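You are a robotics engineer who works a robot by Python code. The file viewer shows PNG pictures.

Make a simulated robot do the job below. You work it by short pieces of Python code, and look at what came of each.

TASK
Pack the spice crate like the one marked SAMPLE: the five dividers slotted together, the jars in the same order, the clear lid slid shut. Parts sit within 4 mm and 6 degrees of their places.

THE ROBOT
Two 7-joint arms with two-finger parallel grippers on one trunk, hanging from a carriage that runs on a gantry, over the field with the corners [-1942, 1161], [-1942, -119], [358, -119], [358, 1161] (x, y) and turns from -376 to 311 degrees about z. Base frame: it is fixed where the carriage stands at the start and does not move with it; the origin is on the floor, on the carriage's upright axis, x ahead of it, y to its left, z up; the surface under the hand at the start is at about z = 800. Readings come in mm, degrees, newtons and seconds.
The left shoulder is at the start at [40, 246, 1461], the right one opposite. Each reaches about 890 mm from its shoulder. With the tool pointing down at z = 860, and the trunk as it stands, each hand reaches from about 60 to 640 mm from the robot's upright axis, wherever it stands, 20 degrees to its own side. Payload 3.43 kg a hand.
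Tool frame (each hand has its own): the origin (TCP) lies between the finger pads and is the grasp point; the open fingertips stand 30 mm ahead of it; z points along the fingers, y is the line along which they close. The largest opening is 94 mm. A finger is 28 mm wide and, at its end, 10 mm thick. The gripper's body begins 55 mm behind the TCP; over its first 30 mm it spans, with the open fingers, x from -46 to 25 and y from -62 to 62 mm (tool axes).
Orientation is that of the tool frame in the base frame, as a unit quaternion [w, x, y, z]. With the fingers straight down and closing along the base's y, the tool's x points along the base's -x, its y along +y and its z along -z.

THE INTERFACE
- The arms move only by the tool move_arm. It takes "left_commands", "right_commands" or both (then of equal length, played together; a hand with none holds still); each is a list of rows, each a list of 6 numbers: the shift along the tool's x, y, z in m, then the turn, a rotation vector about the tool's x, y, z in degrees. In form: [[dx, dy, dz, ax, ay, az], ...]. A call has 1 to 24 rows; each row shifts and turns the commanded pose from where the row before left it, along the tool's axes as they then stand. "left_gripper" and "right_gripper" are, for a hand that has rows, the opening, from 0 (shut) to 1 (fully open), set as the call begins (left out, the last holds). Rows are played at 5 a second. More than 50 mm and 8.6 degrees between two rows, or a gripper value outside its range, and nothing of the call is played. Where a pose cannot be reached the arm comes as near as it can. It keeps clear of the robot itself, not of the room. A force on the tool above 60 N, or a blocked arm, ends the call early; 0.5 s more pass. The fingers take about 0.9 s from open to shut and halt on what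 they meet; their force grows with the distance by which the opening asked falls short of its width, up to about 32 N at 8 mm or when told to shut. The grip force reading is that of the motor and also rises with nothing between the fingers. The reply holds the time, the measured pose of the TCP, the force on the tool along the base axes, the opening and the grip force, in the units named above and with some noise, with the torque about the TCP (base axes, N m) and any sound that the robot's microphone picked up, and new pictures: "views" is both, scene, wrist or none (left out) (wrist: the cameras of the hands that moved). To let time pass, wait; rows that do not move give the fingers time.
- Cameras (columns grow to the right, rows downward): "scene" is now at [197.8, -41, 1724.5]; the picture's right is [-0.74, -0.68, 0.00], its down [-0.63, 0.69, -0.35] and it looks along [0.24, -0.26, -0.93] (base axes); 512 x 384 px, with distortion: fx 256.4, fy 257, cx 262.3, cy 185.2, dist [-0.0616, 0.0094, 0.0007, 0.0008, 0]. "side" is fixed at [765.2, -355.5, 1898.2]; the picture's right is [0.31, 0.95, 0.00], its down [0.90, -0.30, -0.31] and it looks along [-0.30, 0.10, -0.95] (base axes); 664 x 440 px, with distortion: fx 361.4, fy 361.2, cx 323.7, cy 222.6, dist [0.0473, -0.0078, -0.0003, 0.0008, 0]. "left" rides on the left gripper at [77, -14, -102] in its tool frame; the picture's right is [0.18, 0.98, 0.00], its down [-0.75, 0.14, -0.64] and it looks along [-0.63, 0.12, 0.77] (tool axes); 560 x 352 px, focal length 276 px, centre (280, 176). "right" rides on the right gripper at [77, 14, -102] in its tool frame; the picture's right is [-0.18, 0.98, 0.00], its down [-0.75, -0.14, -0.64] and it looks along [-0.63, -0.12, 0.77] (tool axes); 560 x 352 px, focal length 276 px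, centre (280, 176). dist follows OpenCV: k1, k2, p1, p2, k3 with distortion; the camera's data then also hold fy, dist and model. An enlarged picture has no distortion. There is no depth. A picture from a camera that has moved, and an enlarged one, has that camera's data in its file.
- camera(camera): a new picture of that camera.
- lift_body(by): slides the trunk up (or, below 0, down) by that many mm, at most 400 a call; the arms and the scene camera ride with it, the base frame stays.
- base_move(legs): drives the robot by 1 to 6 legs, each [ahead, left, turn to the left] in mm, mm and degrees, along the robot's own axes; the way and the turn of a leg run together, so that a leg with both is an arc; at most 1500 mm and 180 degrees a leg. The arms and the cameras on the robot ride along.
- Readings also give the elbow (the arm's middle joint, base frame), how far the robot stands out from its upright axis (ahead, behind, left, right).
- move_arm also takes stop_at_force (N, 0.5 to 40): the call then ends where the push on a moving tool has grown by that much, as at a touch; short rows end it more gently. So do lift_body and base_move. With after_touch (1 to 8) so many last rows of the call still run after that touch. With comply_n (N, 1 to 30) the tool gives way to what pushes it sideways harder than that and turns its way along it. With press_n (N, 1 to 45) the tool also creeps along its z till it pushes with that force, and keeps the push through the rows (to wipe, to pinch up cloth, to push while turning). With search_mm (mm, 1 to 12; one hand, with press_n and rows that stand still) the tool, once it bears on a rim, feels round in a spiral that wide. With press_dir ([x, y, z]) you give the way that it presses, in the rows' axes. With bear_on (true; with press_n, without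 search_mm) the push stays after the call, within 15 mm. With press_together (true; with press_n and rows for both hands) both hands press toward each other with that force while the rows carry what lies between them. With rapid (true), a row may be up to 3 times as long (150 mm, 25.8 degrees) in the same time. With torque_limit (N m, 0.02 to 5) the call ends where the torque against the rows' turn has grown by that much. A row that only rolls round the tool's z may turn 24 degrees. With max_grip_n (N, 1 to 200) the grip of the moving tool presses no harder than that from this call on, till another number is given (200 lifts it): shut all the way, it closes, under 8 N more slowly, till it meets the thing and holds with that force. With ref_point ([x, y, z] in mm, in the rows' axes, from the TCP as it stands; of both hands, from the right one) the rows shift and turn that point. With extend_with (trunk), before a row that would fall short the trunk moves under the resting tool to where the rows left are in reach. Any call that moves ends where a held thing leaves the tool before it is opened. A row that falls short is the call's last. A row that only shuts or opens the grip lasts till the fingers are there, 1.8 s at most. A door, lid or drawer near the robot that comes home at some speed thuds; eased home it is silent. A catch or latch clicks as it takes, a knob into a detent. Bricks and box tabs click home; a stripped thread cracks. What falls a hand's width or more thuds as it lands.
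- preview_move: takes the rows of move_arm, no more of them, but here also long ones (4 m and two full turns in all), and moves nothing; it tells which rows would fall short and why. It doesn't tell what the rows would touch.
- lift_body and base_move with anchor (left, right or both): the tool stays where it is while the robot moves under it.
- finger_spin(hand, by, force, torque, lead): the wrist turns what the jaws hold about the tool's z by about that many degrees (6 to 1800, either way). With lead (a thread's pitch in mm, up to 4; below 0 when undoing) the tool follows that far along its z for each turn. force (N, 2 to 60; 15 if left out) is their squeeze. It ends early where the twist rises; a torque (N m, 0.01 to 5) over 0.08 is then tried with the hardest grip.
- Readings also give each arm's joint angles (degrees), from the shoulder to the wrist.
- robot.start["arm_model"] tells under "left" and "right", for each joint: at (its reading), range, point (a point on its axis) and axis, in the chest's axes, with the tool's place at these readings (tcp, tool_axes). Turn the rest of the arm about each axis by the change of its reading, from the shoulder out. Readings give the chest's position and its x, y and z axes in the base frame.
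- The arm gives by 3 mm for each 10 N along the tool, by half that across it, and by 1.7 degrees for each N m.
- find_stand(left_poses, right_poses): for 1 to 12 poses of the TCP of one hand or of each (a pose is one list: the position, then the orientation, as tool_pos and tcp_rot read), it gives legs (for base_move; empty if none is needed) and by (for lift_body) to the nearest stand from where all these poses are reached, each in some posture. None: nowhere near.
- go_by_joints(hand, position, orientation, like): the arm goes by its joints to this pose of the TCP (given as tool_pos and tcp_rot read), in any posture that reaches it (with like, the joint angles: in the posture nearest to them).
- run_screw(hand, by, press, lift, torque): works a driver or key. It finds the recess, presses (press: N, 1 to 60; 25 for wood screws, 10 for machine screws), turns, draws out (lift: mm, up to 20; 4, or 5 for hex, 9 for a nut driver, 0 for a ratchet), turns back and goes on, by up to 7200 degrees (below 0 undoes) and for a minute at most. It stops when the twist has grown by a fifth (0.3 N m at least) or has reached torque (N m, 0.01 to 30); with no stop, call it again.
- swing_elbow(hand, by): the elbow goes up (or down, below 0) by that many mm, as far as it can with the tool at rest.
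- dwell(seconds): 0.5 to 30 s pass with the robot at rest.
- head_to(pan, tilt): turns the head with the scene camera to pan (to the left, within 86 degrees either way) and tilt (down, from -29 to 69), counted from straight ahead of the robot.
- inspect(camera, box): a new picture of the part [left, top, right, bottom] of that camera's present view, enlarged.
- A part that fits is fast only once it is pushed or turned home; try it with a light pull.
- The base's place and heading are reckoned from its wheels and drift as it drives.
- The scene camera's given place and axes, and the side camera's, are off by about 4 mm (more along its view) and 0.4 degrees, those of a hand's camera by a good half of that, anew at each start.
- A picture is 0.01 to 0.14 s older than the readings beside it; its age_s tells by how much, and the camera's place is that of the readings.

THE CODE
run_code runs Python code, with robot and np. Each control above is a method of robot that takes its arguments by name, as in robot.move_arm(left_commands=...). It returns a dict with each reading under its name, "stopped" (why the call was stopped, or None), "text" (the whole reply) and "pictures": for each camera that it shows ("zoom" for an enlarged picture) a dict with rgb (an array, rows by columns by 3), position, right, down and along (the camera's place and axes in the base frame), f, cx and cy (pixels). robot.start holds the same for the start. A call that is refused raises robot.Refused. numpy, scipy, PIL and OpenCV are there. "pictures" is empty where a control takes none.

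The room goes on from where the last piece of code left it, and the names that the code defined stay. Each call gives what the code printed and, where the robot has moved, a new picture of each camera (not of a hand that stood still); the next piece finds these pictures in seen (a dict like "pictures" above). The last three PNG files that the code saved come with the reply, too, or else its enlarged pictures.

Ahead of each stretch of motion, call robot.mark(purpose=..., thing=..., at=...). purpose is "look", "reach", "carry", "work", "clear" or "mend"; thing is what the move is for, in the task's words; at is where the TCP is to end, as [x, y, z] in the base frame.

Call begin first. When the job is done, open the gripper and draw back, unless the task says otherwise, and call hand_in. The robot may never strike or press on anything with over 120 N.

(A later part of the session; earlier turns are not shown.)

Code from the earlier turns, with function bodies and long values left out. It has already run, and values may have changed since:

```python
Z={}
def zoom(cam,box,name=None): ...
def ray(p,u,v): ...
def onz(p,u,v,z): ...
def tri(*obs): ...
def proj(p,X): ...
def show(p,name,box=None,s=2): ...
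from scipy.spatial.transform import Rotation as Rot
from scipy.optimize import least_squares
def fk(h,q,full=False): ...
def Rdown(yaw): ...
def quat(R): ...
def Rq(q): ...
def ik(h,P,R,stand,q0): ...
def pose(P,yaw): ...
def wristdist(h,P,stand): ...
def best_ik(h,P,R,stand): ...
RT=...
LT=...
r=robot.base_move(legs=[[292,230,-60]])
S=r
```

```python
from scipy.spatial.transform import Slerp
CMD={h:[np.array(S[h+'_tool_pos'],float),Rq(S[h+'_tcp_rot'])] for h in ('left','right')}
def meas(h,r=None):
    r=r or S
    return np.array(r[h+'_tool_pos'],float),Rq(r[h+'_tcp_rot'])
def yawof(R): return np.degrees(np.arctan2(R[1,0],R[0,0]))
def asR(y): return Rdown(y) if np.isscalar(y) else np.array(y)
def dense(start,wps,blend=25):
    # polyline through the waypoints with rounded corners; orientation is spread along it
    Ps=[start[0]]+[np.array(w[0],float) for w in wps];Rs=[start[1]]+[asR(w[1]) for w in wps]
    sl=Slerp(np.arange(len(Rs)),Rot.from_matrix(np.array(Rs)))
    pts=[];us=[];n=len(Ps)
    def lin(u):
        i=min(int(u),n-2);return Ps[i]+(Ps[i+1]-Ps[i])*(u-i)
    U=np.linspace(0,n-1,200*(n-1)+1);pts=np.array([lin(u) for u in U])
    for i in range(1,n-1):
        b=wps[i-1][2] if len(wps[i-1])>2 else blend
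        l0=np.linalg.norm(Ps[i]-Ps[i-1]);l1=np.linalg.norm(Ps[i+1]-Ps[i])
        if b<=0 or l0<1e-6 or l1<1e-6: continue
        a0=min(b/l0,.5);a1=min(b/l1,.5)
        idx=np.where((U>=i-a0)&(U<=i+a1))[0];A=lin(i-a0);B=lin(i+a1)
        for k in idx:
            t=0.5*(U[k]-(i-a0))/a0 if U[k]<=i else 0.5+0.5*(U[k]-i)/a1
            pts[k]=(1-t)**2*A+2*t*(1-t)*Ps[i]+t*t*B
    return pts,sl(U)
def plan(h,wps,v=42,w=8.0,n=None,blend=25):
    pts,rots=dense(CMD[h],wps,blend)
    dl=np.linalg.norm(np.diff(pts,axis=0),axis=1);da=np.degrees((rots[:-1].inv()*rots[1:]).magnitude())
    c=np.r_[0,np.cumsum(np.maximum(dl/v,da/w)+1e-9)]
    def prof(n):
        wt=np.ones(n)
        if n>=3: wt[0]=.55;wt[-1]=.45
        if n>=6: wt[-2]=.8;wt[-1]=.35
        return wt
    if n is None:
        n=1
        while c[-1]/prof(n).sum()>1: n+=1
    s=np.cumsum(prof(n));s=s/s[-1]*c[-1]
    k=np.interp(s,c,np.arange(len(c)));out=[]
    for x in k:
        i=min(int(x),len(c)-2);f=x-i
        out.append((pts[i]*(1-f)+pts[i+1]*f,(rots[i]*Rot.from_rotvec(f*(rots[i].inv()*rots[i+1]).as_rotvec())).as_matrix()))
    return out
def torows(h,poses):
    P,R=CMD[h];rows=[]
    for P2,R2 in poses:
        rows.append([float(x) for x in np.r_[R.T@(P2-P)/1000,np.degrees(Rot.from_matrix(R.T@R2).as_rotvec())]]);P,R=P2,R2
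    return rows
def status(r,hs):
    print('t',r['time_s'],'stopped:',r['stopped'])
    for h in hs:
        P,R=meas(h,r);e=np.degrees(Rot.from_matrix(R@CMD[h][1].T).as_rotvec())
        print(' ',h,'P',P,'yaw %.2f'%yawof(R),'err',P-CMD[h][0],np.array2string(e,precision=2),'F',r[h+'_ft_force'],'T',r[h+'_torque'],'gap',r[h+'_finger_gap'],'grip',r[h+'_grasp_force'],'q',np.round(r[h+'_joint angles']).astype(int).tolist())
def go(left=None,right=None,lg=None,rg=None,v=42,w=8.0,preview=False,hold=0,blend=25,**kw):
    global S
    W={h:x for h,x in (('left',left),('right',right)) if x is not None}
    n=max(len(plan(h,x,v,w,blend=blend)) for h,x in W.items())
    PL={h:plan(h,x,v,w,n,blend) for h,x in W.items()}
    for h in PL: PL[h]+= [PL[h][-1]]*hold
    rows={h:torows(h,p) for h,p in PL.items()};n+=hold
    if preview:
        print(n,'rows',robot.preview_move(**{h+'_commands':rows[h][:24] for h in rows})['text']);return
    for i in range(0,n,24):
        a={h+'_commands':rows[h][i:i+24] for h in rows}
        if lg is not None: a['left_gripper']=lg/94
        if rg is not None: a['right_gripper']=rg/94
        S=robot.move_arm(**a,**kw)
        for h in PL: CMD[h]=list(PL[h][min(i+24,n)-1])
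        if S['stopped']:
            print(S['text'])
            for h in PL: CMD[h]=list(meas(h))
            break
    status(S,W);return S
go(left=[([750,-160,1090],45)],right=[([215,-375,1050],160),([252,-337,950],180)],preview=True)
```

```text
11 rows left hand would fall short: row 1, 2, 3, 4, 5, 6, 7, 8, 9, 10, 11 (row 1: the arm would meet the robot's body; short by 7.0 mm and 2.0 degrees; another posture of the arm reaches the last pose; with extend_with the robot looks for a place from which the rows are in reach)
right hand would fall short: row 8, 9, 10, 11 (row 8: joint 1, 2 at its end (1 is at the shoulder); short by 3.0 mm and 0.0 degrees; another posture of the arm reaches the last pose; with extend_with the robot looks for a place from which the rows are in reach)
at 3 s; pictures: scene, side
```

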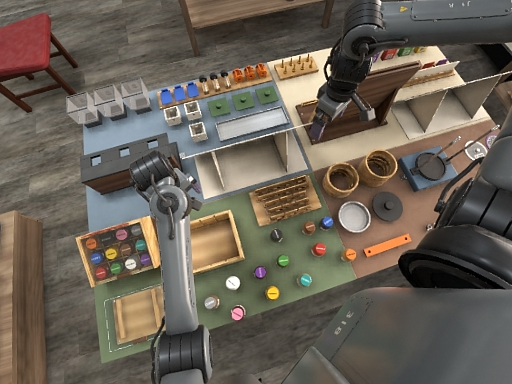

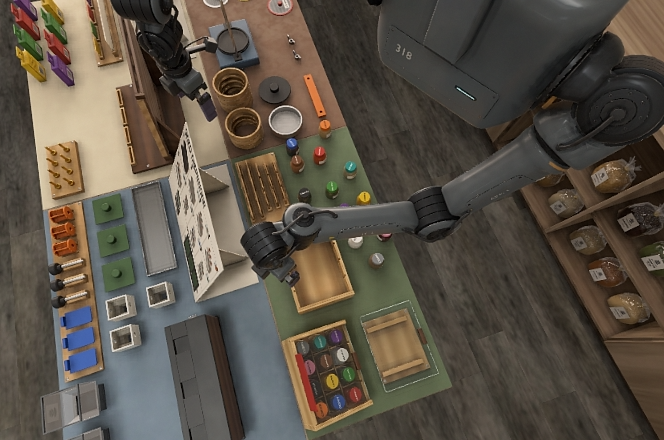

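```python
def stand_now():
    c=S['chest position'];ax=np.array(S['chest axes']);return (c[0],c[1],np.degrees(np.arctan2(ax[0,1],ax[0,0])),c[2])
st=stand_now();print(st)
def wfk(h,q):
    x,y,hd,cz=stand_now();Rb=Rot.from_euler('z',hd,degrees=True).as_matrix();P,A,pts=fk(h,q,True)
    return Rb@P+[x,y,cz],Rb@A,[Rb@p+[x,y,cz] for p in pts]
q0=np.array(S['right_joint angles']);print(wfk('right',q0)[0])
for tgt in ([240,-345,1000],):
  for g in ([-20,25,-10,115,-10,-85,-40.],[-25,45,-10,120,-25,-70,-20.]):
    q1,e=ik('right',tgt,Rdown(180),st,np.array(g));print(q1,e)
    for t in np.linspace(0,1,9):
        P,A,pts=wfk('right',q0+(q1-q0)*t);print('  ',P,A[:,2].round(2),round(yawof(A)),pts[5],pts[3])
for L in ([([750,-160,1000],60)],[([600,-330,1020],110),([760,-170,1000],70)],[([760,-170,1020],90)]):
    go(left=L,preview=True)
```

```text
(356.4, 53.2, np.float64(-59.74273801545411), 1461.3)
[ 127.9 -476.7 1147.2]
[ -23.7   -1.3    7.9  126.8    8.7 -103.2  -76. ] 0.005607804766135773
   [ 127.9 -476.7 1147.2] [ 0. -0. -1.] 120 [ 127.6 -476.7 1337.2] [ -92.2 -323.5 1512.2]
   [ 169.7 -496.5 1114.3] [ 0.2 -0.2 -1. ] 138 [ 131.9 -461.  1297.1] [-115.5 -298.8 1444.5]
   [ 201.9 -516.3 1098.8] [ 0.3 -0.4 -0.9] 153 [ 143.3 -443.8 1264.4] [-123.8 -266.2 1376.7]
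   [ 216.7 -531.5 1091.9] [ 0.3 -0.6 -0.8] 165 [ 158.9 -426.4 1239.3] [-116.5 -227.3 1312.2]
   [ 214.2 -534.8 1083.2] [ 0.2 -0.7 -0.7] 169 [ 176.4 -409.7 1221.2] [ -94.2 -184.1 1254.1]
   [ 202.7 -519.  1066.1] [ 0.1 -0.7 -0.8] 168 [ 193.8 -393.7 1208.7] [ -58.  -138.6 1205.6]
   [ 195.4 -480.  1040.5] [-0.1 -0.5 -0.8] 167 [ 210.1 -378.1 1200.2] [  -9.8  -93.1 1169. ]
   [ 205.3 -419.4 1014.2] [-0.1 -0.3 -0.9] 171 [ 225.3 -362.2 1194.3] [  48.1  -49.6 1146.3]
   [ 240. -345. 1000.] [-0. -0. -1.] -180 [ 240. -345. 1190.] [ 112.5  -10.4 1138.7]
[ -23.5   -3.3    9.9  126.8    4.1 -103.1  -74.1] 0.008734301119537572
   [ 127.9 -476.7 1147.2] [ 0. -0. -1.] 120 [ 127.6 -476.7 1337.2] [ -92.2 -323.5 1512.2]
   [ 168.8 -495.8 1114.5] [ 0.2 -0.2 -1. ] 138 [ 131.5 -460.8 1297.5] [-115.8 -298.3 1443.4]
   [ 200.5 -514.9 1098.7] [ 0.3 -0.4 -0.9] 152 [ 142.6 -443.5 1264.9] [-123.8 -265.  1374.4]
   [ 215.4 -529.5 1091.2] [ 0.3 -0.5 -0.8] 164 [ 158.  -426.1 1239.9] [-115.7 -225.3 1308.9]
   [ 213.5 -532.5 1082.1] [ 0.2 -0.7 -0.7] 169 [ 175.3 -409.3 1221.6] [ -92.  -181.2 1250.3]
   [ 202.9 -516.8 1064.9] [ 0.1 -0.7 -0.8] 168 [ 192.8 -393.3 1209. ] [ -54.  -135.  1201.7]
   [ 196.2 -478.4 1039.8] [-0.1 -0.5 -0.8] 167 [ 209.4 -377.7 1200.3] [  -3.7  -89.  1165.7]
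   [ 206.2 -418.7 1014. ] [-0.1 -0.3 -0.9] 171 [ 224.9 -361.9 1194.3] [  56.2  -45.3 1144.2]
   [ 240. -345. 1000.] [-0. -0. -1.] -180 [ 240. -345. 1190.] [ 122.4   -6.2 1138.5]
9 rows left hand would fall short: row 1, 2, 3, 4, 5, 6, 7, 8, 9 (row 1: the arm would meet the robot's body; short by 8.0 mm and 2.0 degrees; another posture of the arm reaches the last pose; with extend_with the robot looks for a place from which the rows are in reach)
9 rows left hand would fall short: row 3, 4, 5, 6, 7, 8, 9 (row 3: the arm would meet the robot's body; short by 39.0 mm and 6.0 degrees; another posture of the arm reaches the last pose; with extend_with the robot looks for a place from which the rows are in reach)
9 rows left hand would fall short: row 2, 3, 4, 5, 6, 7, 8, 9 (row 2: the arm would meet the robot's body; short by 29.0 mm and 3.0 degrees; another posture of the arm reaches the last pose; with extend_with the robot looks for a place from which the rows are in reach)
at 3 s; pictures: scene, side
```

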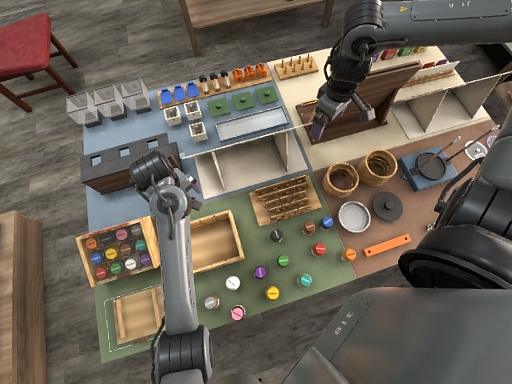

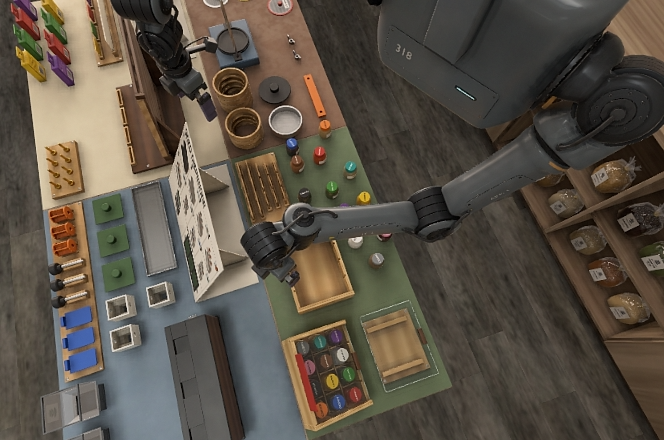

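```python
P,R=CMD['left'];y0=yawof(R)
for nm,L in dict(down=[(P+[0,0,-80],y0)],yawm=[(P,y0-50)],yawp=[(P,y0+50)],xp=[(P+[100,0,0],y0)],yp=[(P+[0,100,0],y0)],dn_yp=[(P+[20,30,-70],y0),(P+[100,150,-100],y0-30)],dn2=[(P+[20,10,-80],y0-20),(P+[150,200,-100],y0-70)]).items():
    print(nm,end=' ');go(left=L,preview=True)
for R_ in ([([215,-375,1050],160),([250,-337,990],180)],[([200,-390,1100],150)],[([215,-375,1050],120),([250,-337,850],120)]):
    go(right=R_,preview=True)
```

```text
down 2 rows left hand would fall short: row 1, 2 (row 1: the arm would meet the robot's body; short by 28.0 mm and 0.0 degrees; another posture of the arm reaches the last pose; with extend_with the robot looks for a place from which the rows are in reach)
yawm 8 rows left hand would fall short: row 2, 3, 4, 5, 6, 7 (row 2: the arm would meet the robot's body; short by 0.0 mm and 7.0 degrees; another posture of the arm reaches the last pose; with extend_with the robot looks for a place from which the rows are in reach)
yawp 8 rows every row is in reach
xp 4 rows every row is in reach
yp 4 rows every row is in reach
dn_yp 7 rows every row is in reach
dn2 11 rows left hand would fall short: row 2, 3, 4, 5, 6, 7, 8, 9, 10, 11 (row 2: the arm would meet the robot's body; short by 30.0 mm and 7.0 degrees; another posture of the arm reaches the last pose; with extend_with the robot looks for a place from which the rows are in reach)
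9 rows right hand would fall short: row 7, 8, 9 (row 7: joint 1, 2 at its end (1 is at the shoulder); short by 4.0 mm and 1.0 degrees; another posture of the arm reaches the last pose; with extend_with the robot looks for a place from which the rows are in reach)
5 rows every row is in reach
11 rows right hand would fall short: row 6, 7, 8, 9, 10, 11 (row 6: joint 1, 2 at its end (1 is at the shoulder); short by 10.0 mm and 0.0 degrees; another posture of the arm reaches the last pose; with extend_with the robot looks for a place from which the rows are in reach)
at 3 s; pictures: scene, side
```

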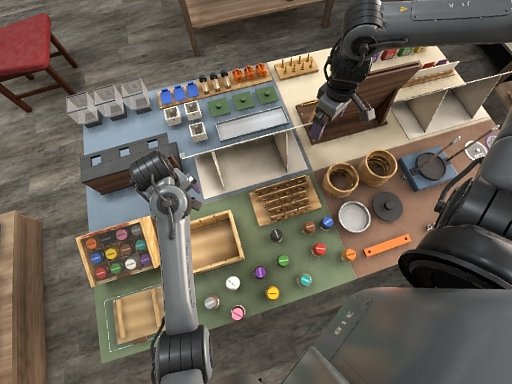

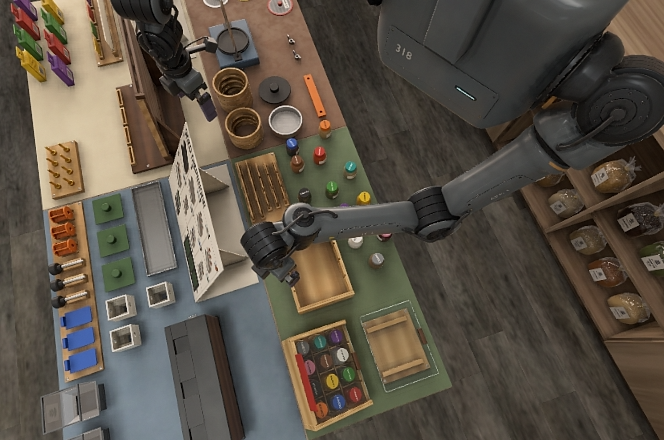

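```python
print(robot.find_stand(right_poses=[pose([250,-450,850],180),pose([250,-337,850],180),pose([613,-312,850],90),pose([613,-312,940],90),pose([513,-312,860],90),pose([563,-337,860],180),pose([112,-132,875],180)])['text'])
for L in ([([680,-330,1055],120),([790,-170,1020],90)],[([790,-170,1020],110)],[([680,-330,1055],120),([800,-170,1030],60)]):
    go(left=L,preview=True)
robot.mark(purpose='reach',thing='first short divider',at=[252,-337,950])
S=robot.swing_elbow(hand='right',by=-200);print(S['text'])
go(right=[([215,-375,1050],160),([252,-337,950],180)],preview=True)
```

```text
legs: [[0.0, 0.0, 30.0]]
by: 0.0
10 rows left hand would fall short: row 4, 5, 6, 7, 8, 9, 10 (row 4: the arm would meet the robot's body; short by 19.0 mm and 0.0 degrees; another posture of the arm reaches the last pose; with extend_with the robot looks for a place from which the rows are in reach)
9 rows left hand would fall short: row 2, 4, 5, 6, 7, 8, 9 (row 2: the arm would meet the robot's body; short by 10.0 mm and 0.0 degrees; another posture of the arm reaches the last pose; with extend_with the robot looks for a place from which the rows are in reach)
12 rows left hand would fall short: row 4, 5, 6, 7, 8, 9, 10, 11, 12 (row 4: the arm would meet the robot's body; short by 36.0 mm and 3.0 degrees; another posture of the arm reaches the last pose; with extend_with the robot looks for a place from which the rows are in reach)
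time_s: 5.2
left_tool_pos: [571.3, -403.7, 1065.1]
left_tcp_rot: [0.0, 0.499, 0.867, 0.0]
left_ft_force: [0.2, -0.3, 0.8]
left_torque: [-0.02, 0.02, -0.01]
left_finger_gap: 93.9
left_grasp_force: 0.1
left_joint angles: [28.1, -12.8, -37.2, 76.0, 25.4, -107.4, 14.0]
left_elbow: [597.7, -55.0, 1183.2]
right_tool_pos: [126.2, -475.9, 1147.3]
right_tcp_rot: [0.0, 0.498, 0.867, 0.0]
right_ft_force: [0.2, 1.2, 0.2]
right_torque: [0.01, 0.02, -0.04]
right_finger_gap: 93.8
right_grasp_force: 0.0
right_joint angles: [-48.2, 94.3, 37.2, 117.5, -78.8, -2.5, 120.2]
right_elbow: [-100.8, -315.6, 1470.7]
right hand out of reach, approached as far as the arm can: row 1
trunk travel left (down, up): [-614.0, 167.0]
robot x, y, heading: [357.4, 54.5, -59.6]
stands out: [550.0, 94.0, 315.0, 653.0]
chest position: [356.7, 53.6, 1461.4]
chest axes: [[0.5036, -0.864, -0.0004], [0.864, 0.5036, 0.0003], [0.0, -0.0005, 1.0]]
head pan, tilt: [-47.4, 69.2]
9 rows right hand would fall short: row 7, 8, 9 (row 7: joint 1, 2 at its end (1 is at the shoulder); short by 27.0 mm and 5.0 degrees; another posture of the arm reaches the last pose; with extend_with the robot looks for a place from which the rows are in reach)
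at 5 s; pictures: scene, side
```

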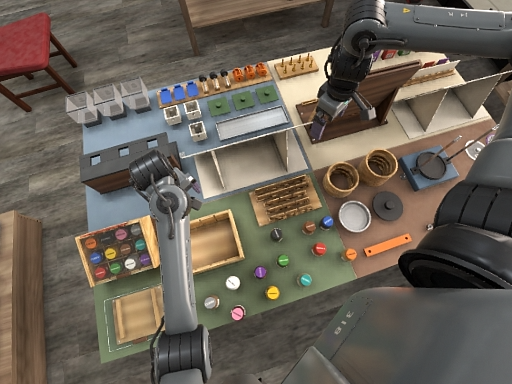

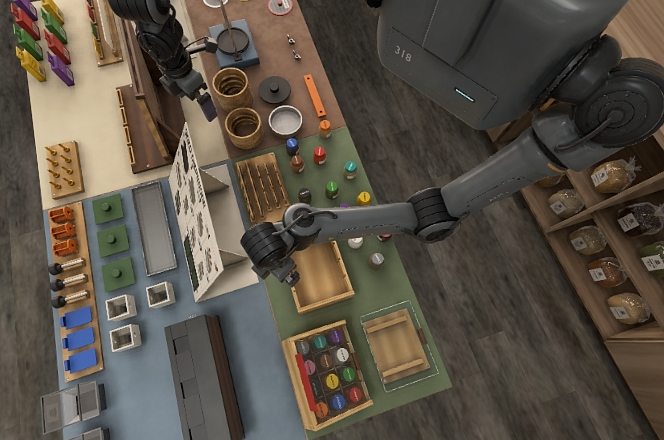

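```python
import time
st=stand_now();Rb=Rot.from_euler('z',st[2],degrees=True).as_matrix()
def w_of(xr,yr,z): return Rb@np.array([xr,yr,0])+[st[0],st[1],z]
t0=time.time()
for z in (860,950):
  print('z',z,' y:',[-300,-200,-100,-50,0,40,80,120])
  for xr in (-70,50,150,250,350,450,520):
    row=''
    for yr in (-300,-200,-100,-50,0,40,80,120):
        f=robot.find_stand(right_poses=[pose(w_of(xr,yr,z),st[2]+180)])
        row+= ' ok ' if (f.get('legs')==[] and not f.get('by')) else (' by ' if f.get('legs')==[] else ' -- ')
    print(xr,row)
    if time.time()-t0>100: break
print(time.time()-t0)
```

```text
z 860  y: [-300, -200, -100, -50, 0, 40, 80, 120]
-70  ok  ok  ok  ok  ok  ok  ok  ok 
50  ok  ok  ok  ok  ok  ok  ok  ok 
150  ok  ok  ok  ok  ok  ok  ok  ok 
250  ok  ok  ok  ok  ok  ok  ok  -- 
350  ok  ok  ok  ok  --  --  --  -- 
450  --  --  --  --  --  --  by  by 
520  --  --  --  --  --  --  --  -- 
z 950  y: [-300, -200, -100, -50, 0, 40, 80, 120]
-70  ok  ok  ok  ok  ok  ok  ok  ok 
50  ok  ok  ok  ok  ok  ok  ok  ok 
150  ok  ok  ok  ok  ok  ok  ok  -- 
250  ok  ok  ok  ok  ok  ok  --  -- 
350  ok  ok  ok  ok  --  --  --  -- 
450  ok  ok  --  --  --  --  --  by 
520  --  --  --  --  --  --  --  -- 
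30.447046756744385
at 5 s; pictures: scene, side
```

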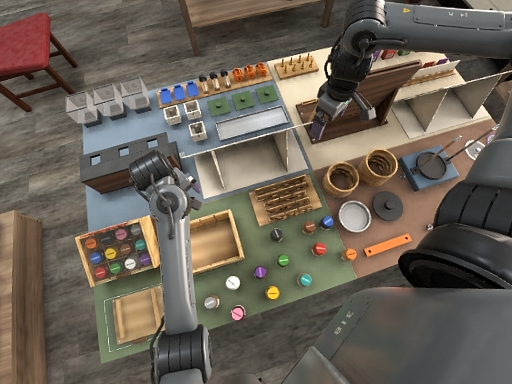

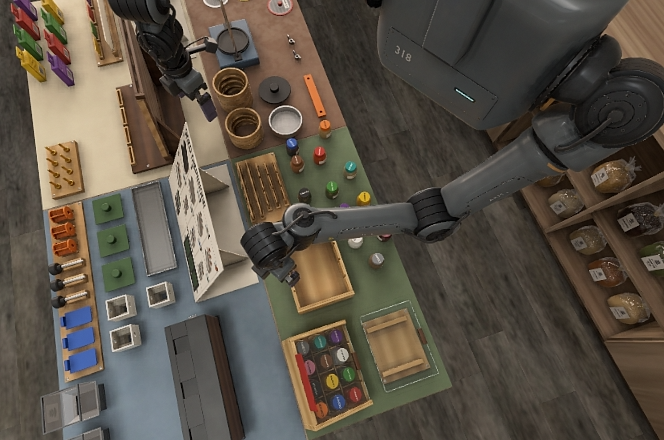

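```python
def prev(h,wps):
    rows=torows(h,[(np.array(P,float),asR(y)) for P,y in wps])
    return robot.preview_move(**{h+'_commands':rows})['text']
def code(t):
    if 'every row' in t: return 'OK '
    s='B' if "robot's body" in t else ('J' if 'at its end' in t else 'R')
    return s+('p' if 'another posture' in t else '-')+('h' if 'height' in t or 'trunk' in t.replace('extend_with','') else '-')
t0=time.time()
ys=(-400,-300,-200,-100,-50,0,40,80)
for z in (860,950):
  print('z',z,' y:',ys)
  for xr in (150,250,350,450,520):
    print(xr,[code(prev('right',[(w_of(420,-400,1090),120),(w_of(430,-300,950),120),(w_of(xr,yr,z),120)])) for yr in ys],flush=True)
    if time.time()-t0>80: break
print(time.time()-t0)
print(prev('right',[(w_of(420,-400,1090),120),(w_of(430,-300,950),120),(w_of(450,0,860),120)]))
```

```text
z 860  y: (-400, -300, -200, -100, -50, 0, 40, 80)
150 ['Jp-', 'Jp-', 'Jp-', 'Jp-', 'Jp-', 'Jp-', 'Jp-', 'Jp-']
250 ['Jp-', 'Jp-', 'Jp-', 'Jp-', 'Jp-', 'Jp-', 'Jp-', 'Jp-']
350 ['Jp-', 'Jp-', 'Jp-', 'Jp-', 'Jp-', 'Jp-', 'Jp-', 'Jp-']
450 ['Jp-', 'Jp-', 'Jp-', 'J-h', 'Jp-', 'J-h', 'J-h', 'J-h']
520 ['Jp-', 'Jp-', 'Jp-', 'J-h', 'J-h', 'J-h', 'J-h', 'J-h']
z 950  y: (-400, -300, -200, -100, -50, 0, 40, 80)
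150 ['Jp-', 'Jp-', 'Jp-', 'Jp-', 'Jp-', 'Jp-', 'Jp-', 'Jp-']
250 ['Jp-', 'Jp-', 'Jp-', 'Jp-', 'Jp-', 'Jp-', 'Jp-', 'J-h']
350 ['Jp-', 'Jp-', 'Jp-', 'Jp-', 'Jp-', 'J-h', 'J-h', 'J-h']
450 ['Jp-', 'Jp-', 'Jp-', 'J-h', 'J-h', 'J-h', 'J-h', 'J-h']
520 ['Jp-', 'Jp-', 'Jp-', 'J-h', 'J-h', 'J-h', 'J-h', 'J-h']
18.989582538604736
right hand would fall short: row 2, 3 (row 2: joint 1, 2 at its end (1 is at the shoulder); short by 95.0 mm and 0.0 degrees; the last pose is in reach with the trunk moved by -500.0 mm; with extend_with the robot looks for a place from which the rows are in reach)
at 5 s; pictures: scene, side
```

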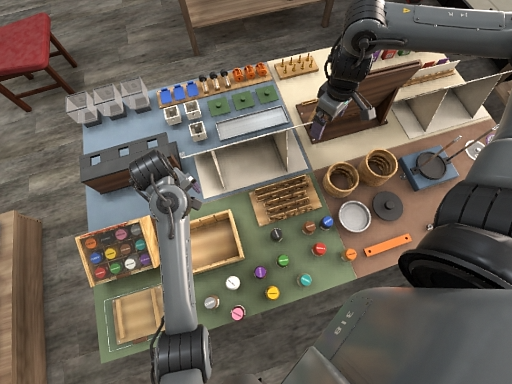

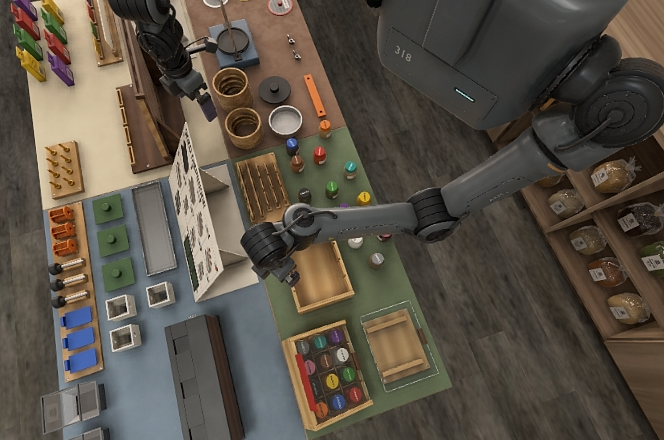

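```python
def hyp(stand2,P,yaw):
    R2=Rot.from_euler('z',stand2[2],degrees=True).as_matrix();p=R2.T@(np.array(P,float)-[stand2[0],stand2[1],0])
    return w_of(p[0],p[1],p[2]),yaw-stand2[2]+st[2]
ST=(90,50,-97)
H=lambda P,y: hyp(ST,P,y)
print(H([252,-337,980],180),H([252,-337,980],0))
for nm,L in dict(a=[H([252,-337,980],180)],b=[H([252,-337,980],130)],c=[([600,-330,1040],140),H([252,-337,980],180)],d=[([600,-300,1030],150),H([300,-300,1000],150)]).items():
    print(nm,end=' ');go(left=L,preview=True)
zoom('scene',[385,120,485,200],'c1_shaker');zoom('side',[190,0,280,80],'s1_shaker');
```

```text
(array([ 719.9, -156.5,  980. ]), np.float64(217.23664188737115)) (array([ 719.9, -156.5,  980. ]), np.float64(37.236641887371135))
a 14 rows every row is in reach
b 9 rows every row is in reach
c 14 rows every row is in reach
d 11 rows every row is in reach
at 5 s; pictures: scene, side, 251_zoom.png, 252_zoom.png
```

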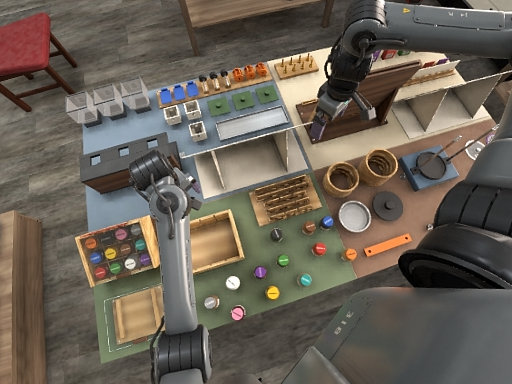

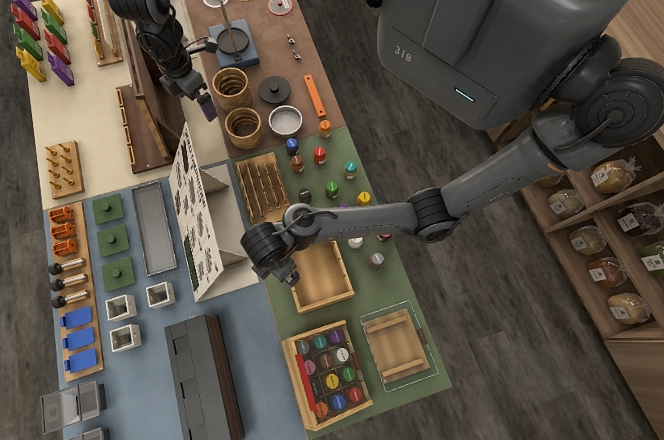

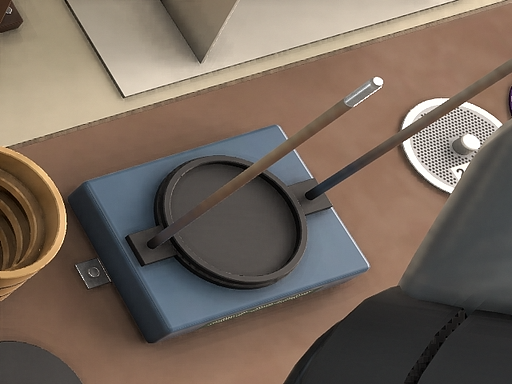

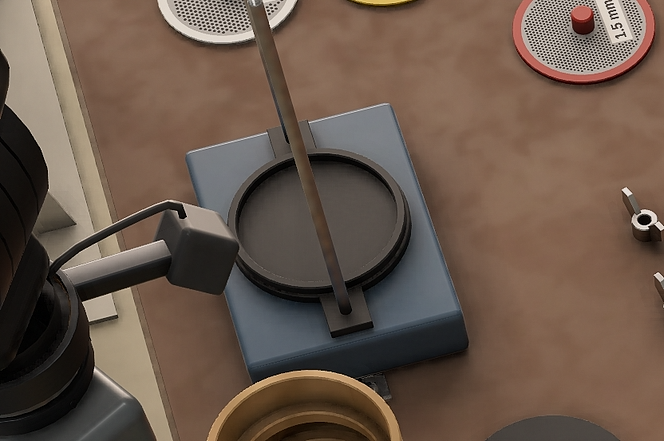

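```python
b,_=tri((Z['c1_shaker'],151,243),(Z['s1_shaker'],345,311));print('rod base',b,_)
o,d=ray(Z['c1_shaker'],378,81);t=np.dot(b[:2]-o[:2],d[:2])/np.dot(d[:2],d[:2]);print('rod top',o+d*t)
o,d=ray(Z['s1_shaker'],252,0);t=np.dot(b[:2]-o[:2],d[:2])/np.dot(d[:2],d[:2]);print('rod top(side, cut)',o+d*t)
JAR=dict(ginger=[112,-132],poppy=[144,-258],paprika=[202,-182],cinnamon=[209,-262],fennel=[284,-103],oregano=[332,-183],pepper=[325,-272],turmeric=[398,-97],cloves=[415,-170],salt=[513,-164],cumin=[593,-126],hibiscus=[522,-72])
first=H([252,-337,980],180)
for nm,L in dict(rackfar=[H([250,-450,930],180),H([250,-450,845],180),H([250,-450,930],180),H([563,-337,950],180),H([563,-337,850],180)],
   short=[H([252,-337,845],180),H([252,-337,950],180),H([613,-312,950],90),H([613,-312,850],90),H([513,-312,950],90),H([513,-312,850],90)],
   lid=[H([563,-312,950],90),H([837,-77,920],90),H([837,-77,845],90),H([837,-77,920],90),H([563,-70,920],90),H([563,-70,890],90),H([563,-235,890],90)]).items():
    print(nm,prev('left',[first]+L))
for n,p in JAR.items():
    print(n,[code(prev('left',[first,H([500,-312,960],135),H(p+[960],y),H(p+[872],y),H(p+[965],y),H([637,-362,965],135)])) for y in (45,90,135,180)])
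```

```text
rod base [-259.8 -343.4  839.3] [0.45761192654217914, 0.4576119265424124]
rod top [-260.  -342.7 1088.4]
rod top(side, cut) [-259.8 -342.9 1063.9]
rackfar every row is in reach
short every row is in reach
lid left hand would fall short: row 2, 6, 7 (row 2: the arm would meet the robot's body; short by 152.0 mm and 44.0 degrees; another posture of the arm reaches the last pose; with extend_with the robot looks for a place from which the rows are in reach)
ginger ['Bp-', 'Bp-', 'Bp-', 'Bp-']
poppy ['Bp-', 'Bp-', 'Bp-', 'Bp-']
paprika ['Bp-', 'Bp-', 'Bp-', 'Bp-']
cinnamon ['Bp-', 'Bp-', 'Bp-', 'Bp-']
fennel ['Bp-', 'Bp-', 'Bp-', 'Bp-']
oregano ['Bp-', 'Bp-', 'Bp-', 'Bp-']
pepper ['Bp-', 'Bp-', 'Bp-', 'Bp-']
turmeric ['Bp-', 'Bp-', 'Bp-', 'Bp-']
cloves ['Bp-', 'Bp-', 'Bp-', 'Bp-']
salt ['Bp-', 'Bp-', 'Bp-', 'Bp-']
cumin ['Bp-', 'Bp-', 'Bp-', 'Bp-']
hibiscus ['Bp-', 'Bp-', 'Bp-', 'Bp-']
at 5 s; pictures: scene, side
```

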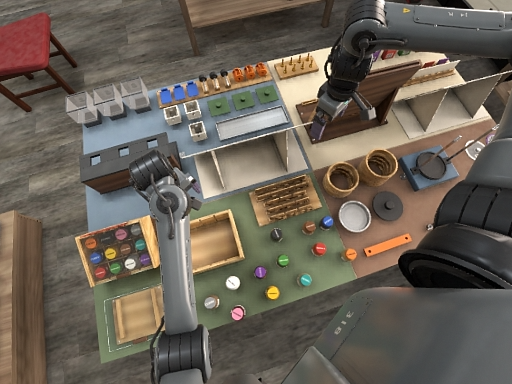

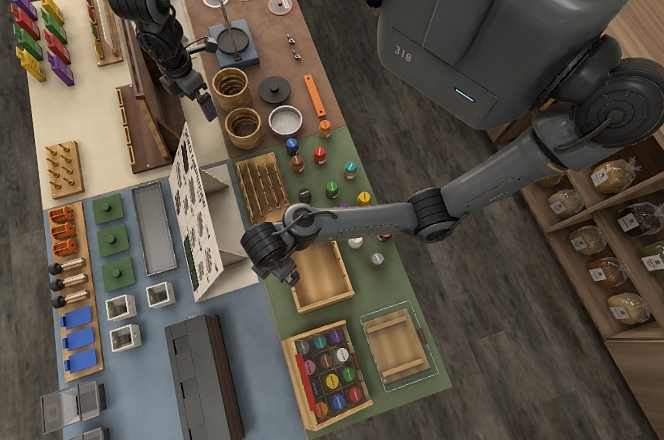

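```python
def family(h,P,R,stand,q0,dzs):
    x,y,hd,cz=stand;Rb_=Rot.from_euler('z',hd,degrees=True).as_matrix()
    Pc=Rb_.T@(np.array(P,float)-[x,y,cz]);Rc=Rb_.T@R;q=np.array(q0,float);out=[]
    for j2 in dzs:
        def f(q):
            p,A=fk(h,q);return np.r_[p-Pc,300*Rot.from_matrix(A.T@Rc).as_rotvec(),3*(q[1]-j2)]
        s=least_squares(f,q);q=s.x;out.append((q.copy(),fk(h,q,True)[2][3],np.linalg.norm(s.fun)))
    return out
for P,y in (([252,-337,960],180),([563,-312,950],90),([284,-103,960],90),([837,-77,900],90),([563,-70,890],90)):
    print(P,y)
    for q,e,c in family('left',P,Rdown(y),ST+(1461,),[0,0,0,100,0,-90,0],[0,15,30,45,60]): print('   ',q,e,round(c,1))
print(prev('left',[first,H([500,-312,960],135),H([332,-183,960],135),H([332,-183,872],135),H([332,-183,965],135),H([637,-362,965],135)]))
```

```text
[252, -337, 960] 180
    [-11.2  -0.   -4.6 110.4  -5.5 -99.3 107. ] [   4.9  243.7 -338.4] 0.0
    [  -2.3   15.   -29.7  106.4   60.3 -103.6   68.5] [  54.   318.9 -332.1] 0.0
    [  21.7   30.   -66.1   97.7  107.4 -123.4   52.1] [ 165.4  390.8 -281.3] 0.0
    [  38.7   35.8  -91.5   97.9  122.7 -136.4   56. ] [ 222.6  419.1 -229.2] 31.3
    [  38.7   39.1  -91.4  102.   123.1 -136.2   56.2] [ 215.9  435.6 -221.2] 71.0
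[563, -312, 950] 90
    [ -3.8   0.   40.  100.8  17.6 -98.2 -50.3] [  41.3  266.3 -339.6] 0.0
    [  -4.4   15.    19.2   92.1   79.9 -105.9  -91.2] [  44.6  343.8 -325.9] 0.0
    [  -4.8   30.     1.5   85.2  105.9 -121.4 -100.4] [  46.9  416.3 -294.6] 0.0
    [  -1.8   45.   -20.9   80.3  121.3 -139.5  -96.5] [  61.6  477.9 -248.2] 0.0
    [  22.    60.   -71.5   74.2  140.6 -164.3  -82. ] [ 122.3  524.8 -177.2] 0.0
[284, -103, 960] 90
    [-43.2   0.    9.  132.2 -84.  -83.8  84.4] [-169.1  251.1 -268.3] 0.0
    [-52.4  15.   -8.4 135.1 -15.1 -81.   38.9] [-201.2  329.5 -225. ] 0.0
    [-30.2  30.  -48.1 131.5  92.5 -85.1 -31. ] [ -95.4  395.4 -274.2] 0.0
    [  7.6  42.9 -94.3 129.8 122.5 -96.  -22.5] [  73.4  453.9 -267.4] 7.6
    [ 23.   58.4 -84.3 133.5 -64.6 -59.2 155.1] [ 122.4  518.6 -186.4] 7.5
[837, -77, 900] 90
    [ -0.2  14.8  90.6  72.5  -0.3 -84.3 -83.3] [  38.6  362.8 -319.6] 53.3
    [ -0.2  19.4  90.6  65.9  -0.3 -84.4 -83.3] [  38.4  388.4 -309.1] 16.4
    [-12.9  30.   87.2  50.8 -56.1 -72.7 -25.6] [ -20.4  442.7 -271.1] 0.0
    [-32.3  45.   53.1  44.1 -67.9 -31.9  12.9] [ -62.5  503.5 -197.6] 0.0
    [-48.6  60.   21.3  51.8 -53.8   2.5  41.7] [ -60.4  545.3 -127.3] 0.0
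[563, -70, 890] 90
    [ -19.2   -0.    45.3   94.1  124.8 -106.5 -162.7] [ -50.3  268.5 -327.3] 0.0
    [ -32.3   15.    21.8   92.1  133.7 -123.8 -143.7] [-108.6  345.1 -289.6] 0.0
    [ -37.4   30.     3.4   90.1  143.4 -136.5 -129.4] [-112.8  417.2 -251.3] 0.0
    [ -36.1   45.   -17.5   88.2  154.  -146.8 -114.5] [ -81.1  479.1 -216.4] 0.0
    [ -18.9   60.   -56.3   86.4  168.3 -155.3  -94.4] [  -5.8  526.6 -187.2] 0.0
left hand would fall short: row 2 (row 2: the arm would meet the robot's body; short by 49.0 mm and 9.0 degrees; another posture of the arm reaches the last pose; with extend_with the robot looks for a place from which the rows are in reach)
at 5 s; pictures: scene, side
```

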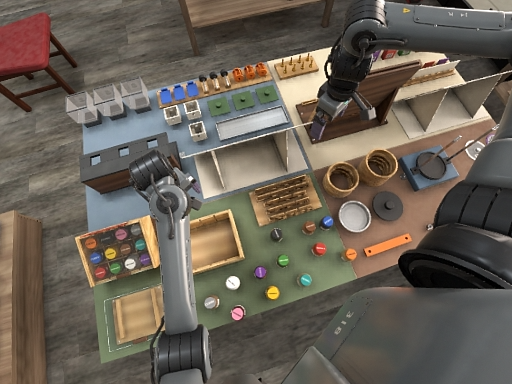

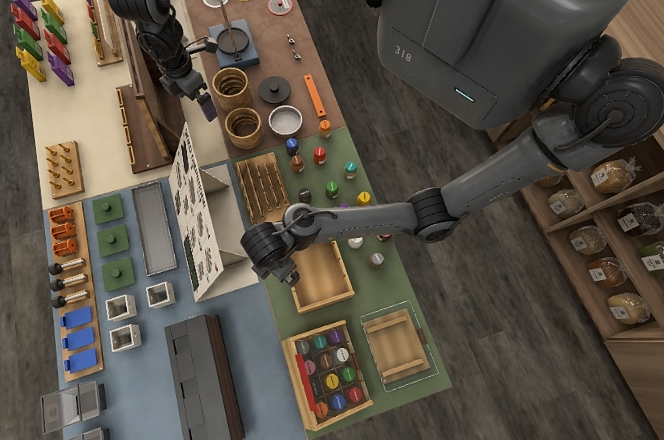

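```python
for ST,DZ in (((120,50,-99),60),((120,50,-99),80)):
    H=lambda P,y: hyp(ST,np.array(P,float)-[0,0,DZ],y)
    first=H([252,-337,980],180);print(ST,DZ,first)
    for nm,L in dict(rackfar=[H([250,-450,930],180),H([250,-450,845],180),H([250,-450,930],180),H([563,-337,950],180),H([563,-337,850],180)],
       short=[H([252,-337,845],180),H([252,-337,950],180),H([613,-312,950],90),H([613,-312,850],90),H([513,-312,950],90),H([513,-312,850],90)],
       lid=[H([563,-312,950],90),H([837,-77,920],90),H([837,-77,845],90),H([837,-77,920],90),H([563,-70,920],90),H([563,-70,890],90),H([563,-235,890],90)]).items():
        print(nm,prev('left',[first]+L))
    for n in ('ginger','poppy','fennel','turmeric','pepper','hibiscus'):
        p=JAR[n]
        print(n,[code(prev('left',[first,H([500,-312,965],135),H(p+[960],y),H(p+[872],y),H(p+[965],y),H([637,-362,965],135),H([637,-362,880],135)])) for y in (0,45,90,135,180)])
```

```text
(120, 50, -99) 60 (array([ 703.7, -162.7,  920. ]), np.float64(219.23664188737115))
rackfar every row is in reach
short left hand would fall short: row 2 (row 2: the arm would meet the robot's body; short by 63.0 mm and 0.0 degrees; another posture of the arm reaches the last pose; with extend_with the robot looks for a place from which the rows are in reach)
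lid left hand would fall short: row 6 (row 6: the arm would meet the robot's body; short by 91.0 mm and 0.0 degrees; another posture of the arm reaches the last pose; with extend_with the robot looks for a place from which the rows are in reach)
ginger ['OK ', 'OK ', 'OK ', 'OK ', 'OK ']
poppy ['OK ', 'OK ', 'OK ', 'OK ', 'OK ']
fennel ['Bp-', 'Bp-', 'Bp-', 'Bp-', 'Bp-']
turmeric ['Bp-', 'Bp-', 'Bp-', 'Bp-', 'Bp-']
pepper ['OK ', 'OK ', 'OK ', 'Bp-', 'Bp-']
hibiscus ['Bp-', 'Bp-', 'Bp-', 'Bp-', 'Bp-']
(120, 50, -99) 80 (array([ 703.7, -162.7,  900. ]), np.float64(219.23664188737115))
rackfar every row is in reach
short left hand would fall short: row 2 (row 2: the arm would meet the robot's body; short by 78.0 mm and 0.0 degrees; another posture of the arm reaches the last pose; with extend_with the robot looks for a place from which the rows are in reach)
lid left hand would fall short: row 6 (row 6: the arm would meet the robot's body; short by 80.0 mm and 0.0 degrees; another posture of the arm reaches the last pose; with extend_with the robot looks for a place from which the rows are in reach)
ginger ['OK ', 'OK ', 'OK ', 'OK ', 'Bp-']
poppy ['OK ', 'OK ', 'OK ', 'OK ', 'Bp-']
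fennel ['Bp-', 'Bp-', 'OK ', 'OK ', 'OK ']
turmeric ['OK ', 'Bp-', 'Bp-', 'Bp-', 'Bp-']
pepper ['OK ', 'OK ', 'OK ', 'Bp-', 'Bp-']
hibiscus ['Bp-', 'Bp-', 'Bp-', 'Bp-', 'Bp-']
at 5 s; pictures: scene, side
```

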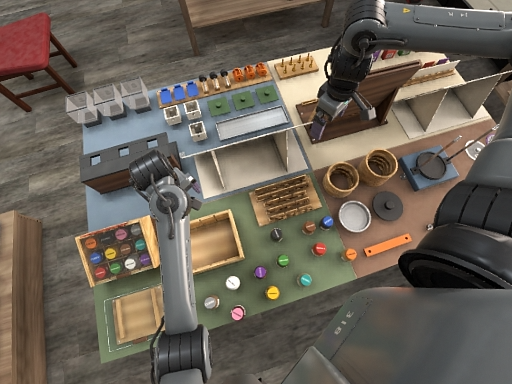

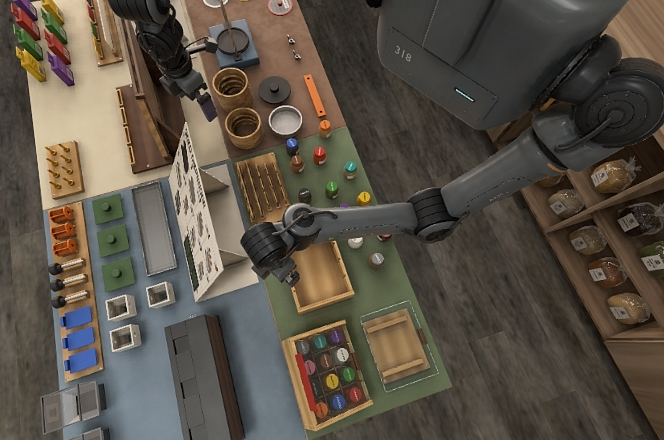

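```python
t0=time.time()
ys=(0,100,200,300,400,500,600,700)
hd=st[2]
for z,yr_ in ((850,270),(950,180)):
  print('z',z,'yaw',yr_,' y:',ys)
  for xr in (100,200,300,400,500):
    print(xr,[code(prev('left',[(w_of(450,200,980),hd+240),(w_of(450,300,900),hd+yr_),(w_of(xr,yr,z),hd+yr_)])) for yr in ys],flush=True)
print(time.time()-t0)
```

```text
z 850 yaw 270  y: (0, 100, 200, 300, 400, 500, 600, 700)
100 ['OK ', 'OK ', 'Bp-', 'Bp-', 'Bp-', 'Bp-', 'OK ', 'OK ']
200 ['OK ', 'OK ', 'Bp-', 'Bp-', 'Bp-', 'OK ', 'OK ', 'OK ']
300 ['Bp-', 'OK ', 'Bp-', 'Bp-', 'OK ', 'OK ', 'OK ', 'OK ']
400 ['Bp-', 'Bp-', 'OK ', 'OK ', 'OK ', 'OK ', 'OK ', 'R-h']
500 ['Bp-', 'Bp-', 'OK ', 'OK ', 'OK ', 'OK ', 'R-h', 'R-h']
z 950 yaw 180  y: (0, 100, 200, 300, 400, 500, 600, 700)
100 ['OK ', 'OK ', 'OK ', 'Bp-', 'Bp-', 'Bp-', 'OK ', 'OK ']
200 ['OK ', 'OK ', 'OK ', 'OK ', 'Bp-', 'OK ', 'OK ', 'OK ']
300 ['OK ', 'OK ', 'OK ', 'OK ', 'OK ', 'OK ', 'OK ', 'OK ']
400 ['OK ', 'OK ', 'OK ', 'OK ', 'OK ', 'OK ', 'OK ', 'OK ']
500 ['Bp-', 'OK ', 'OK ', 'OK ', 'OK ', 'OK ', 'OK ', 'R-h']
10.076613187789917
at 5 s; pictures: scene, side
```

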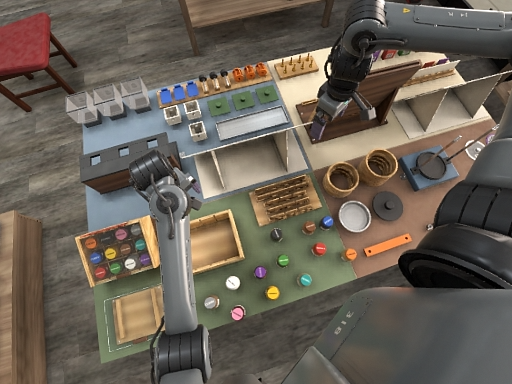

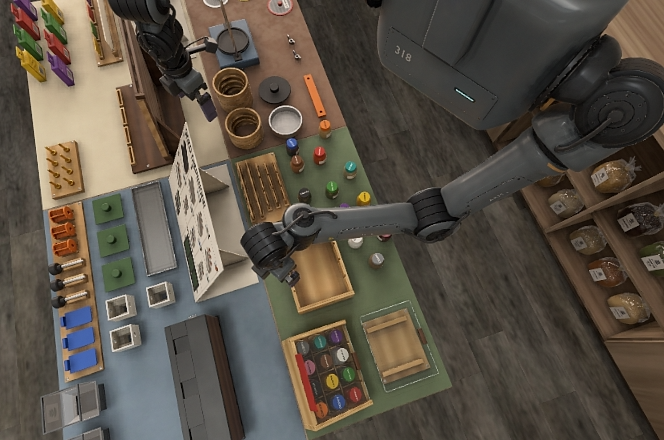

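```python
for ST,DZ in (((130,90,-95),20),((130,70,-95),40)):
    H=lambda P,y: hyp(ST,np.array(P,float)-[0,0,DZ],y)
    pre=[(w_of(450,150,980),hd+200),(w_of(450,250,900),hd+180),H([252,-337,960],0)];print(ST,DZ,pre[-1])
    for nm,L in dict(rackfar=[H([250,-450,930],0),H([250,-450,845],0),H([250,-450,930],0),H([563,-337,950],0),H([563,-337,850],0)],
       short=[H([252,-337,845],0),H([252,-337,950],0),H([613,-312,950],90),H([613,-312,850],90),H([513,-312,950],90),H([513,-312,850],90)],
       lid=[H([563,-312,950],90),H([837,-77,920],90),H([837,-77,845],90),H([837,-77,920],90),H([563,-70,920],90),H([563,-70,890],90),H([563,-235,890],90)]).items():
        print(nm,prev('left',pre+L))
    for n in ('ginger','poppy','fennel','turmeric','pepper','hibiscus','cumin'):
        p=JAR[n]
        print(n,[code(prev('left',pre+[H([500,-312,965],90),H(p+[960],y),H(p+[872],y),H(p+[965],y),H([637,-362,965],45),H([637,-362,880],45)])) for y in (-45,0,45,90,135)])
```

```text
(130, 90, -95) 20 (array([ 702.7, -224.8,  940. ]), np.float64(35.236641887371135))
rackfar every row is in reach
short every row is in reach
lid left hand would fall short: row 8, 9, 10 (row 8: the arm would meet the robot's body; short by 96.0 mm and 0.0 degrees; another posture of the arm reaches the last pose; with extend_with the robot looks for a place from which the rows are in reach)
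ginger ['OK ', 'OK ', 'OK ', 'OK ', 'OK ']
poppy ['OK ', 'OK ', 'OK ', 'OK ', 'OK ']
fennel ['Bp-', 'OK ', 'OK ', 'OK ', 'OK ']
turmeric ['Bp-', 'Bp-', 'Bp-', 'Bp-', 'Bp-']
pepper ['OK ', 'OK ', 'OK ', 'OK ', 'OK ']
hibiscus ['Bp-', 'Bp-', 'Bp-', 'Bp-', 'Bp-']
cumin ['Bp-', 'Bp-', 'Bp-', 'Bp-', 'Bp-']
(130, 70, -95) 40 (array([ 691.2, -208.4,  920. ]), np.float64(35.236641887371135))
rackfar every row is in reach
short every row is in reach
lid left hand would fall short: row 8 (row 8: the arm would meet the robot's body; short by 100.0 mm and 0.0 degrees; another posture of the arm reaches the last pose; with extend_with the robot looks for a place from which the rows are in reach)
ginger ['OK ', 'OK ', 'OK ', 'OK ', 'OK ']
poppy ['OK ', 'OK ', 'OK ', 'OK ', 'OK ']
fennel ['Bp-', 'OK ', 'OK ', 'OK ', 'OK ']
turmeric ['Bp-', 'Bp-', 'Bp-', 'Bp-', 'Bp-']
pepper ['OK ', 'OK ', 'OK ', 'OK ', 'OK ']
hibiscus ['Bp-', 'Bp-', 'Bp-', 'Bp-', 'Bp-']
cumin ['Bp-', 'Bp-', 'Bp-', 'Bp-', 'Bp-']
at 5 s; pictures: scene, side
```

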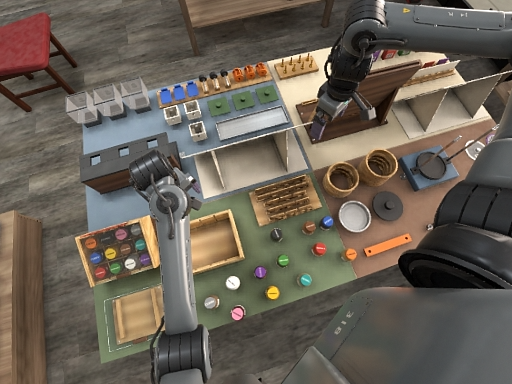

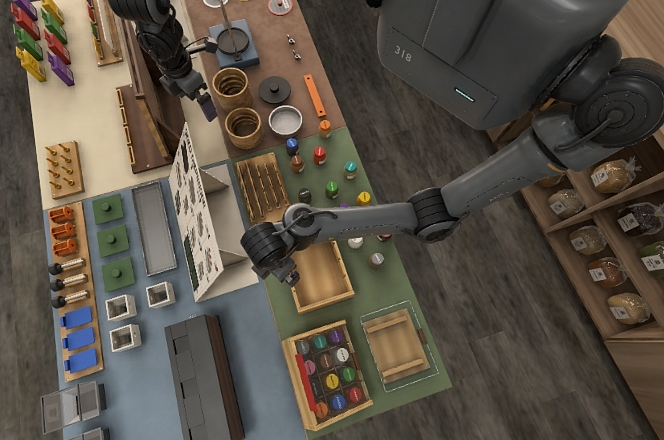

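```python
robot.mark(purpose='reach',thing='first short divider',at=[252,-337,965])
S=robot.lift_body(by=40)
for h in CMD: CMD[h]=list(meas(h))
status(S,['left','right']);print(S['chest position'])
W1=[([650,-300,1030],130),([690,-215,970],95),([695,-205,970],35)]
go(left=W1,preview=True)
go(left=[([660,-290,1010],125),([695,-205,965],35)],preview=True)
go(left=[([695,-205,965],35)],preview=True)
```

```text
t 6.3 stopped: None
  left P [ 571.3 -403.  1104.2] yaw 120.25 err [0. 0. 0.] [0. 0. 0.] F [0.3, -0.1, -0.2] T [-0.01, 0.0, 0.01] gap 93.9 grip 0.1 q [28, -13, -37, 76, 25, -107, 14]
  right P [ 126.7 -475.9 1186.5] yaw 120.25 err [0. 0. 0.] [0. 0. 0.] F [-0.3, -0.4, -0.4] T [0.0, 0.02, 0.0] gap 93.8 grip 0.0 q [-49, 94, 38, 118, -79, -3, 120]
[356.5, 53.8, 1499.4]
17 rows every row is in reach
17 rows every row is in reach
12 rows left hand would fall short: row 2, 3, 4, 5, 6, 7, 8, 9, 10, 11 (row 2: the arm would meet the robot's body; short by 23.0 mm and 7.0 degrees; another posture of the arm reaches the last pose; with extend_with the robot looks for a place from which the rows are in reach)
at 6 s; pictures: scene, right, left, side
```

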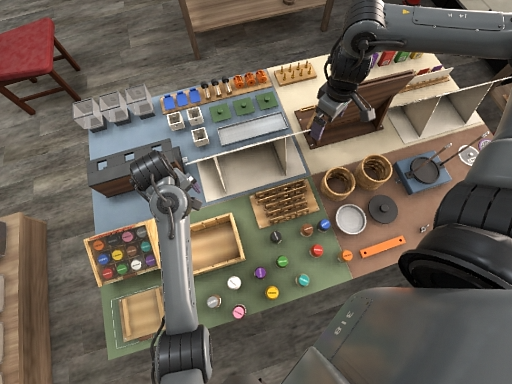

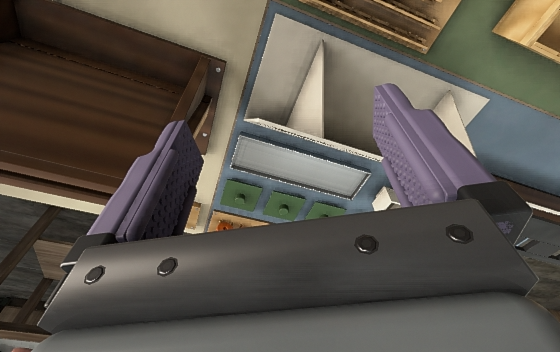

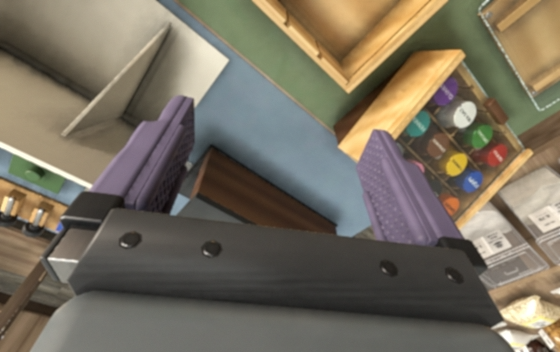

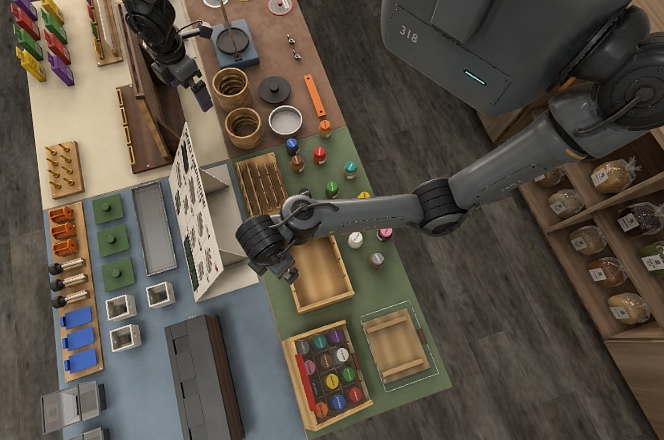

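```python
def hz(box,name=None,h='left'):
    r=robot.inspect(camera=h,box=[int(b) for b in box]);z=r['pictures']['zoom']
    if h+'_tool_pos' in r: z['tool']=meas(h,r);z['gap']=r[h+'_finger_gap']
    else: z['tool']=meas(h);z['gap']=S[h+'_finger_gap']
    if name: Z[name]=z
    return z
hz([100,85,230,215],'fL_open');hz([345,115,475,245],'fR_open')
print(robot.inspect(camera='left',box=[0,0,560,352]).keys())
go(left=[([660,-290,1010],125),([695,-205,965],35)],lg=16,blend=60)
```

```text
dict_keys(['stopped', 'text', '1.00 times; it has an f, cx and cy of its own', 'pictures'])
t 10.0 stopped: None
  left P [ 694.8 -205.4  964.4] yaw 34.80 err [-0.2 -0.4 -0.6] [-0.03  0.11 -0.2 ] F [0.4, 0.2, 0.9] T [0.0, 0.01, 0.0] gap 16.2 grip 0.1 q [-5, -1, -8, 99, -17, -94, -60]
at 10 s; pictures: scene, left, side, 538_zoom.png, 539_zoom.png, 540_zoom.png
```

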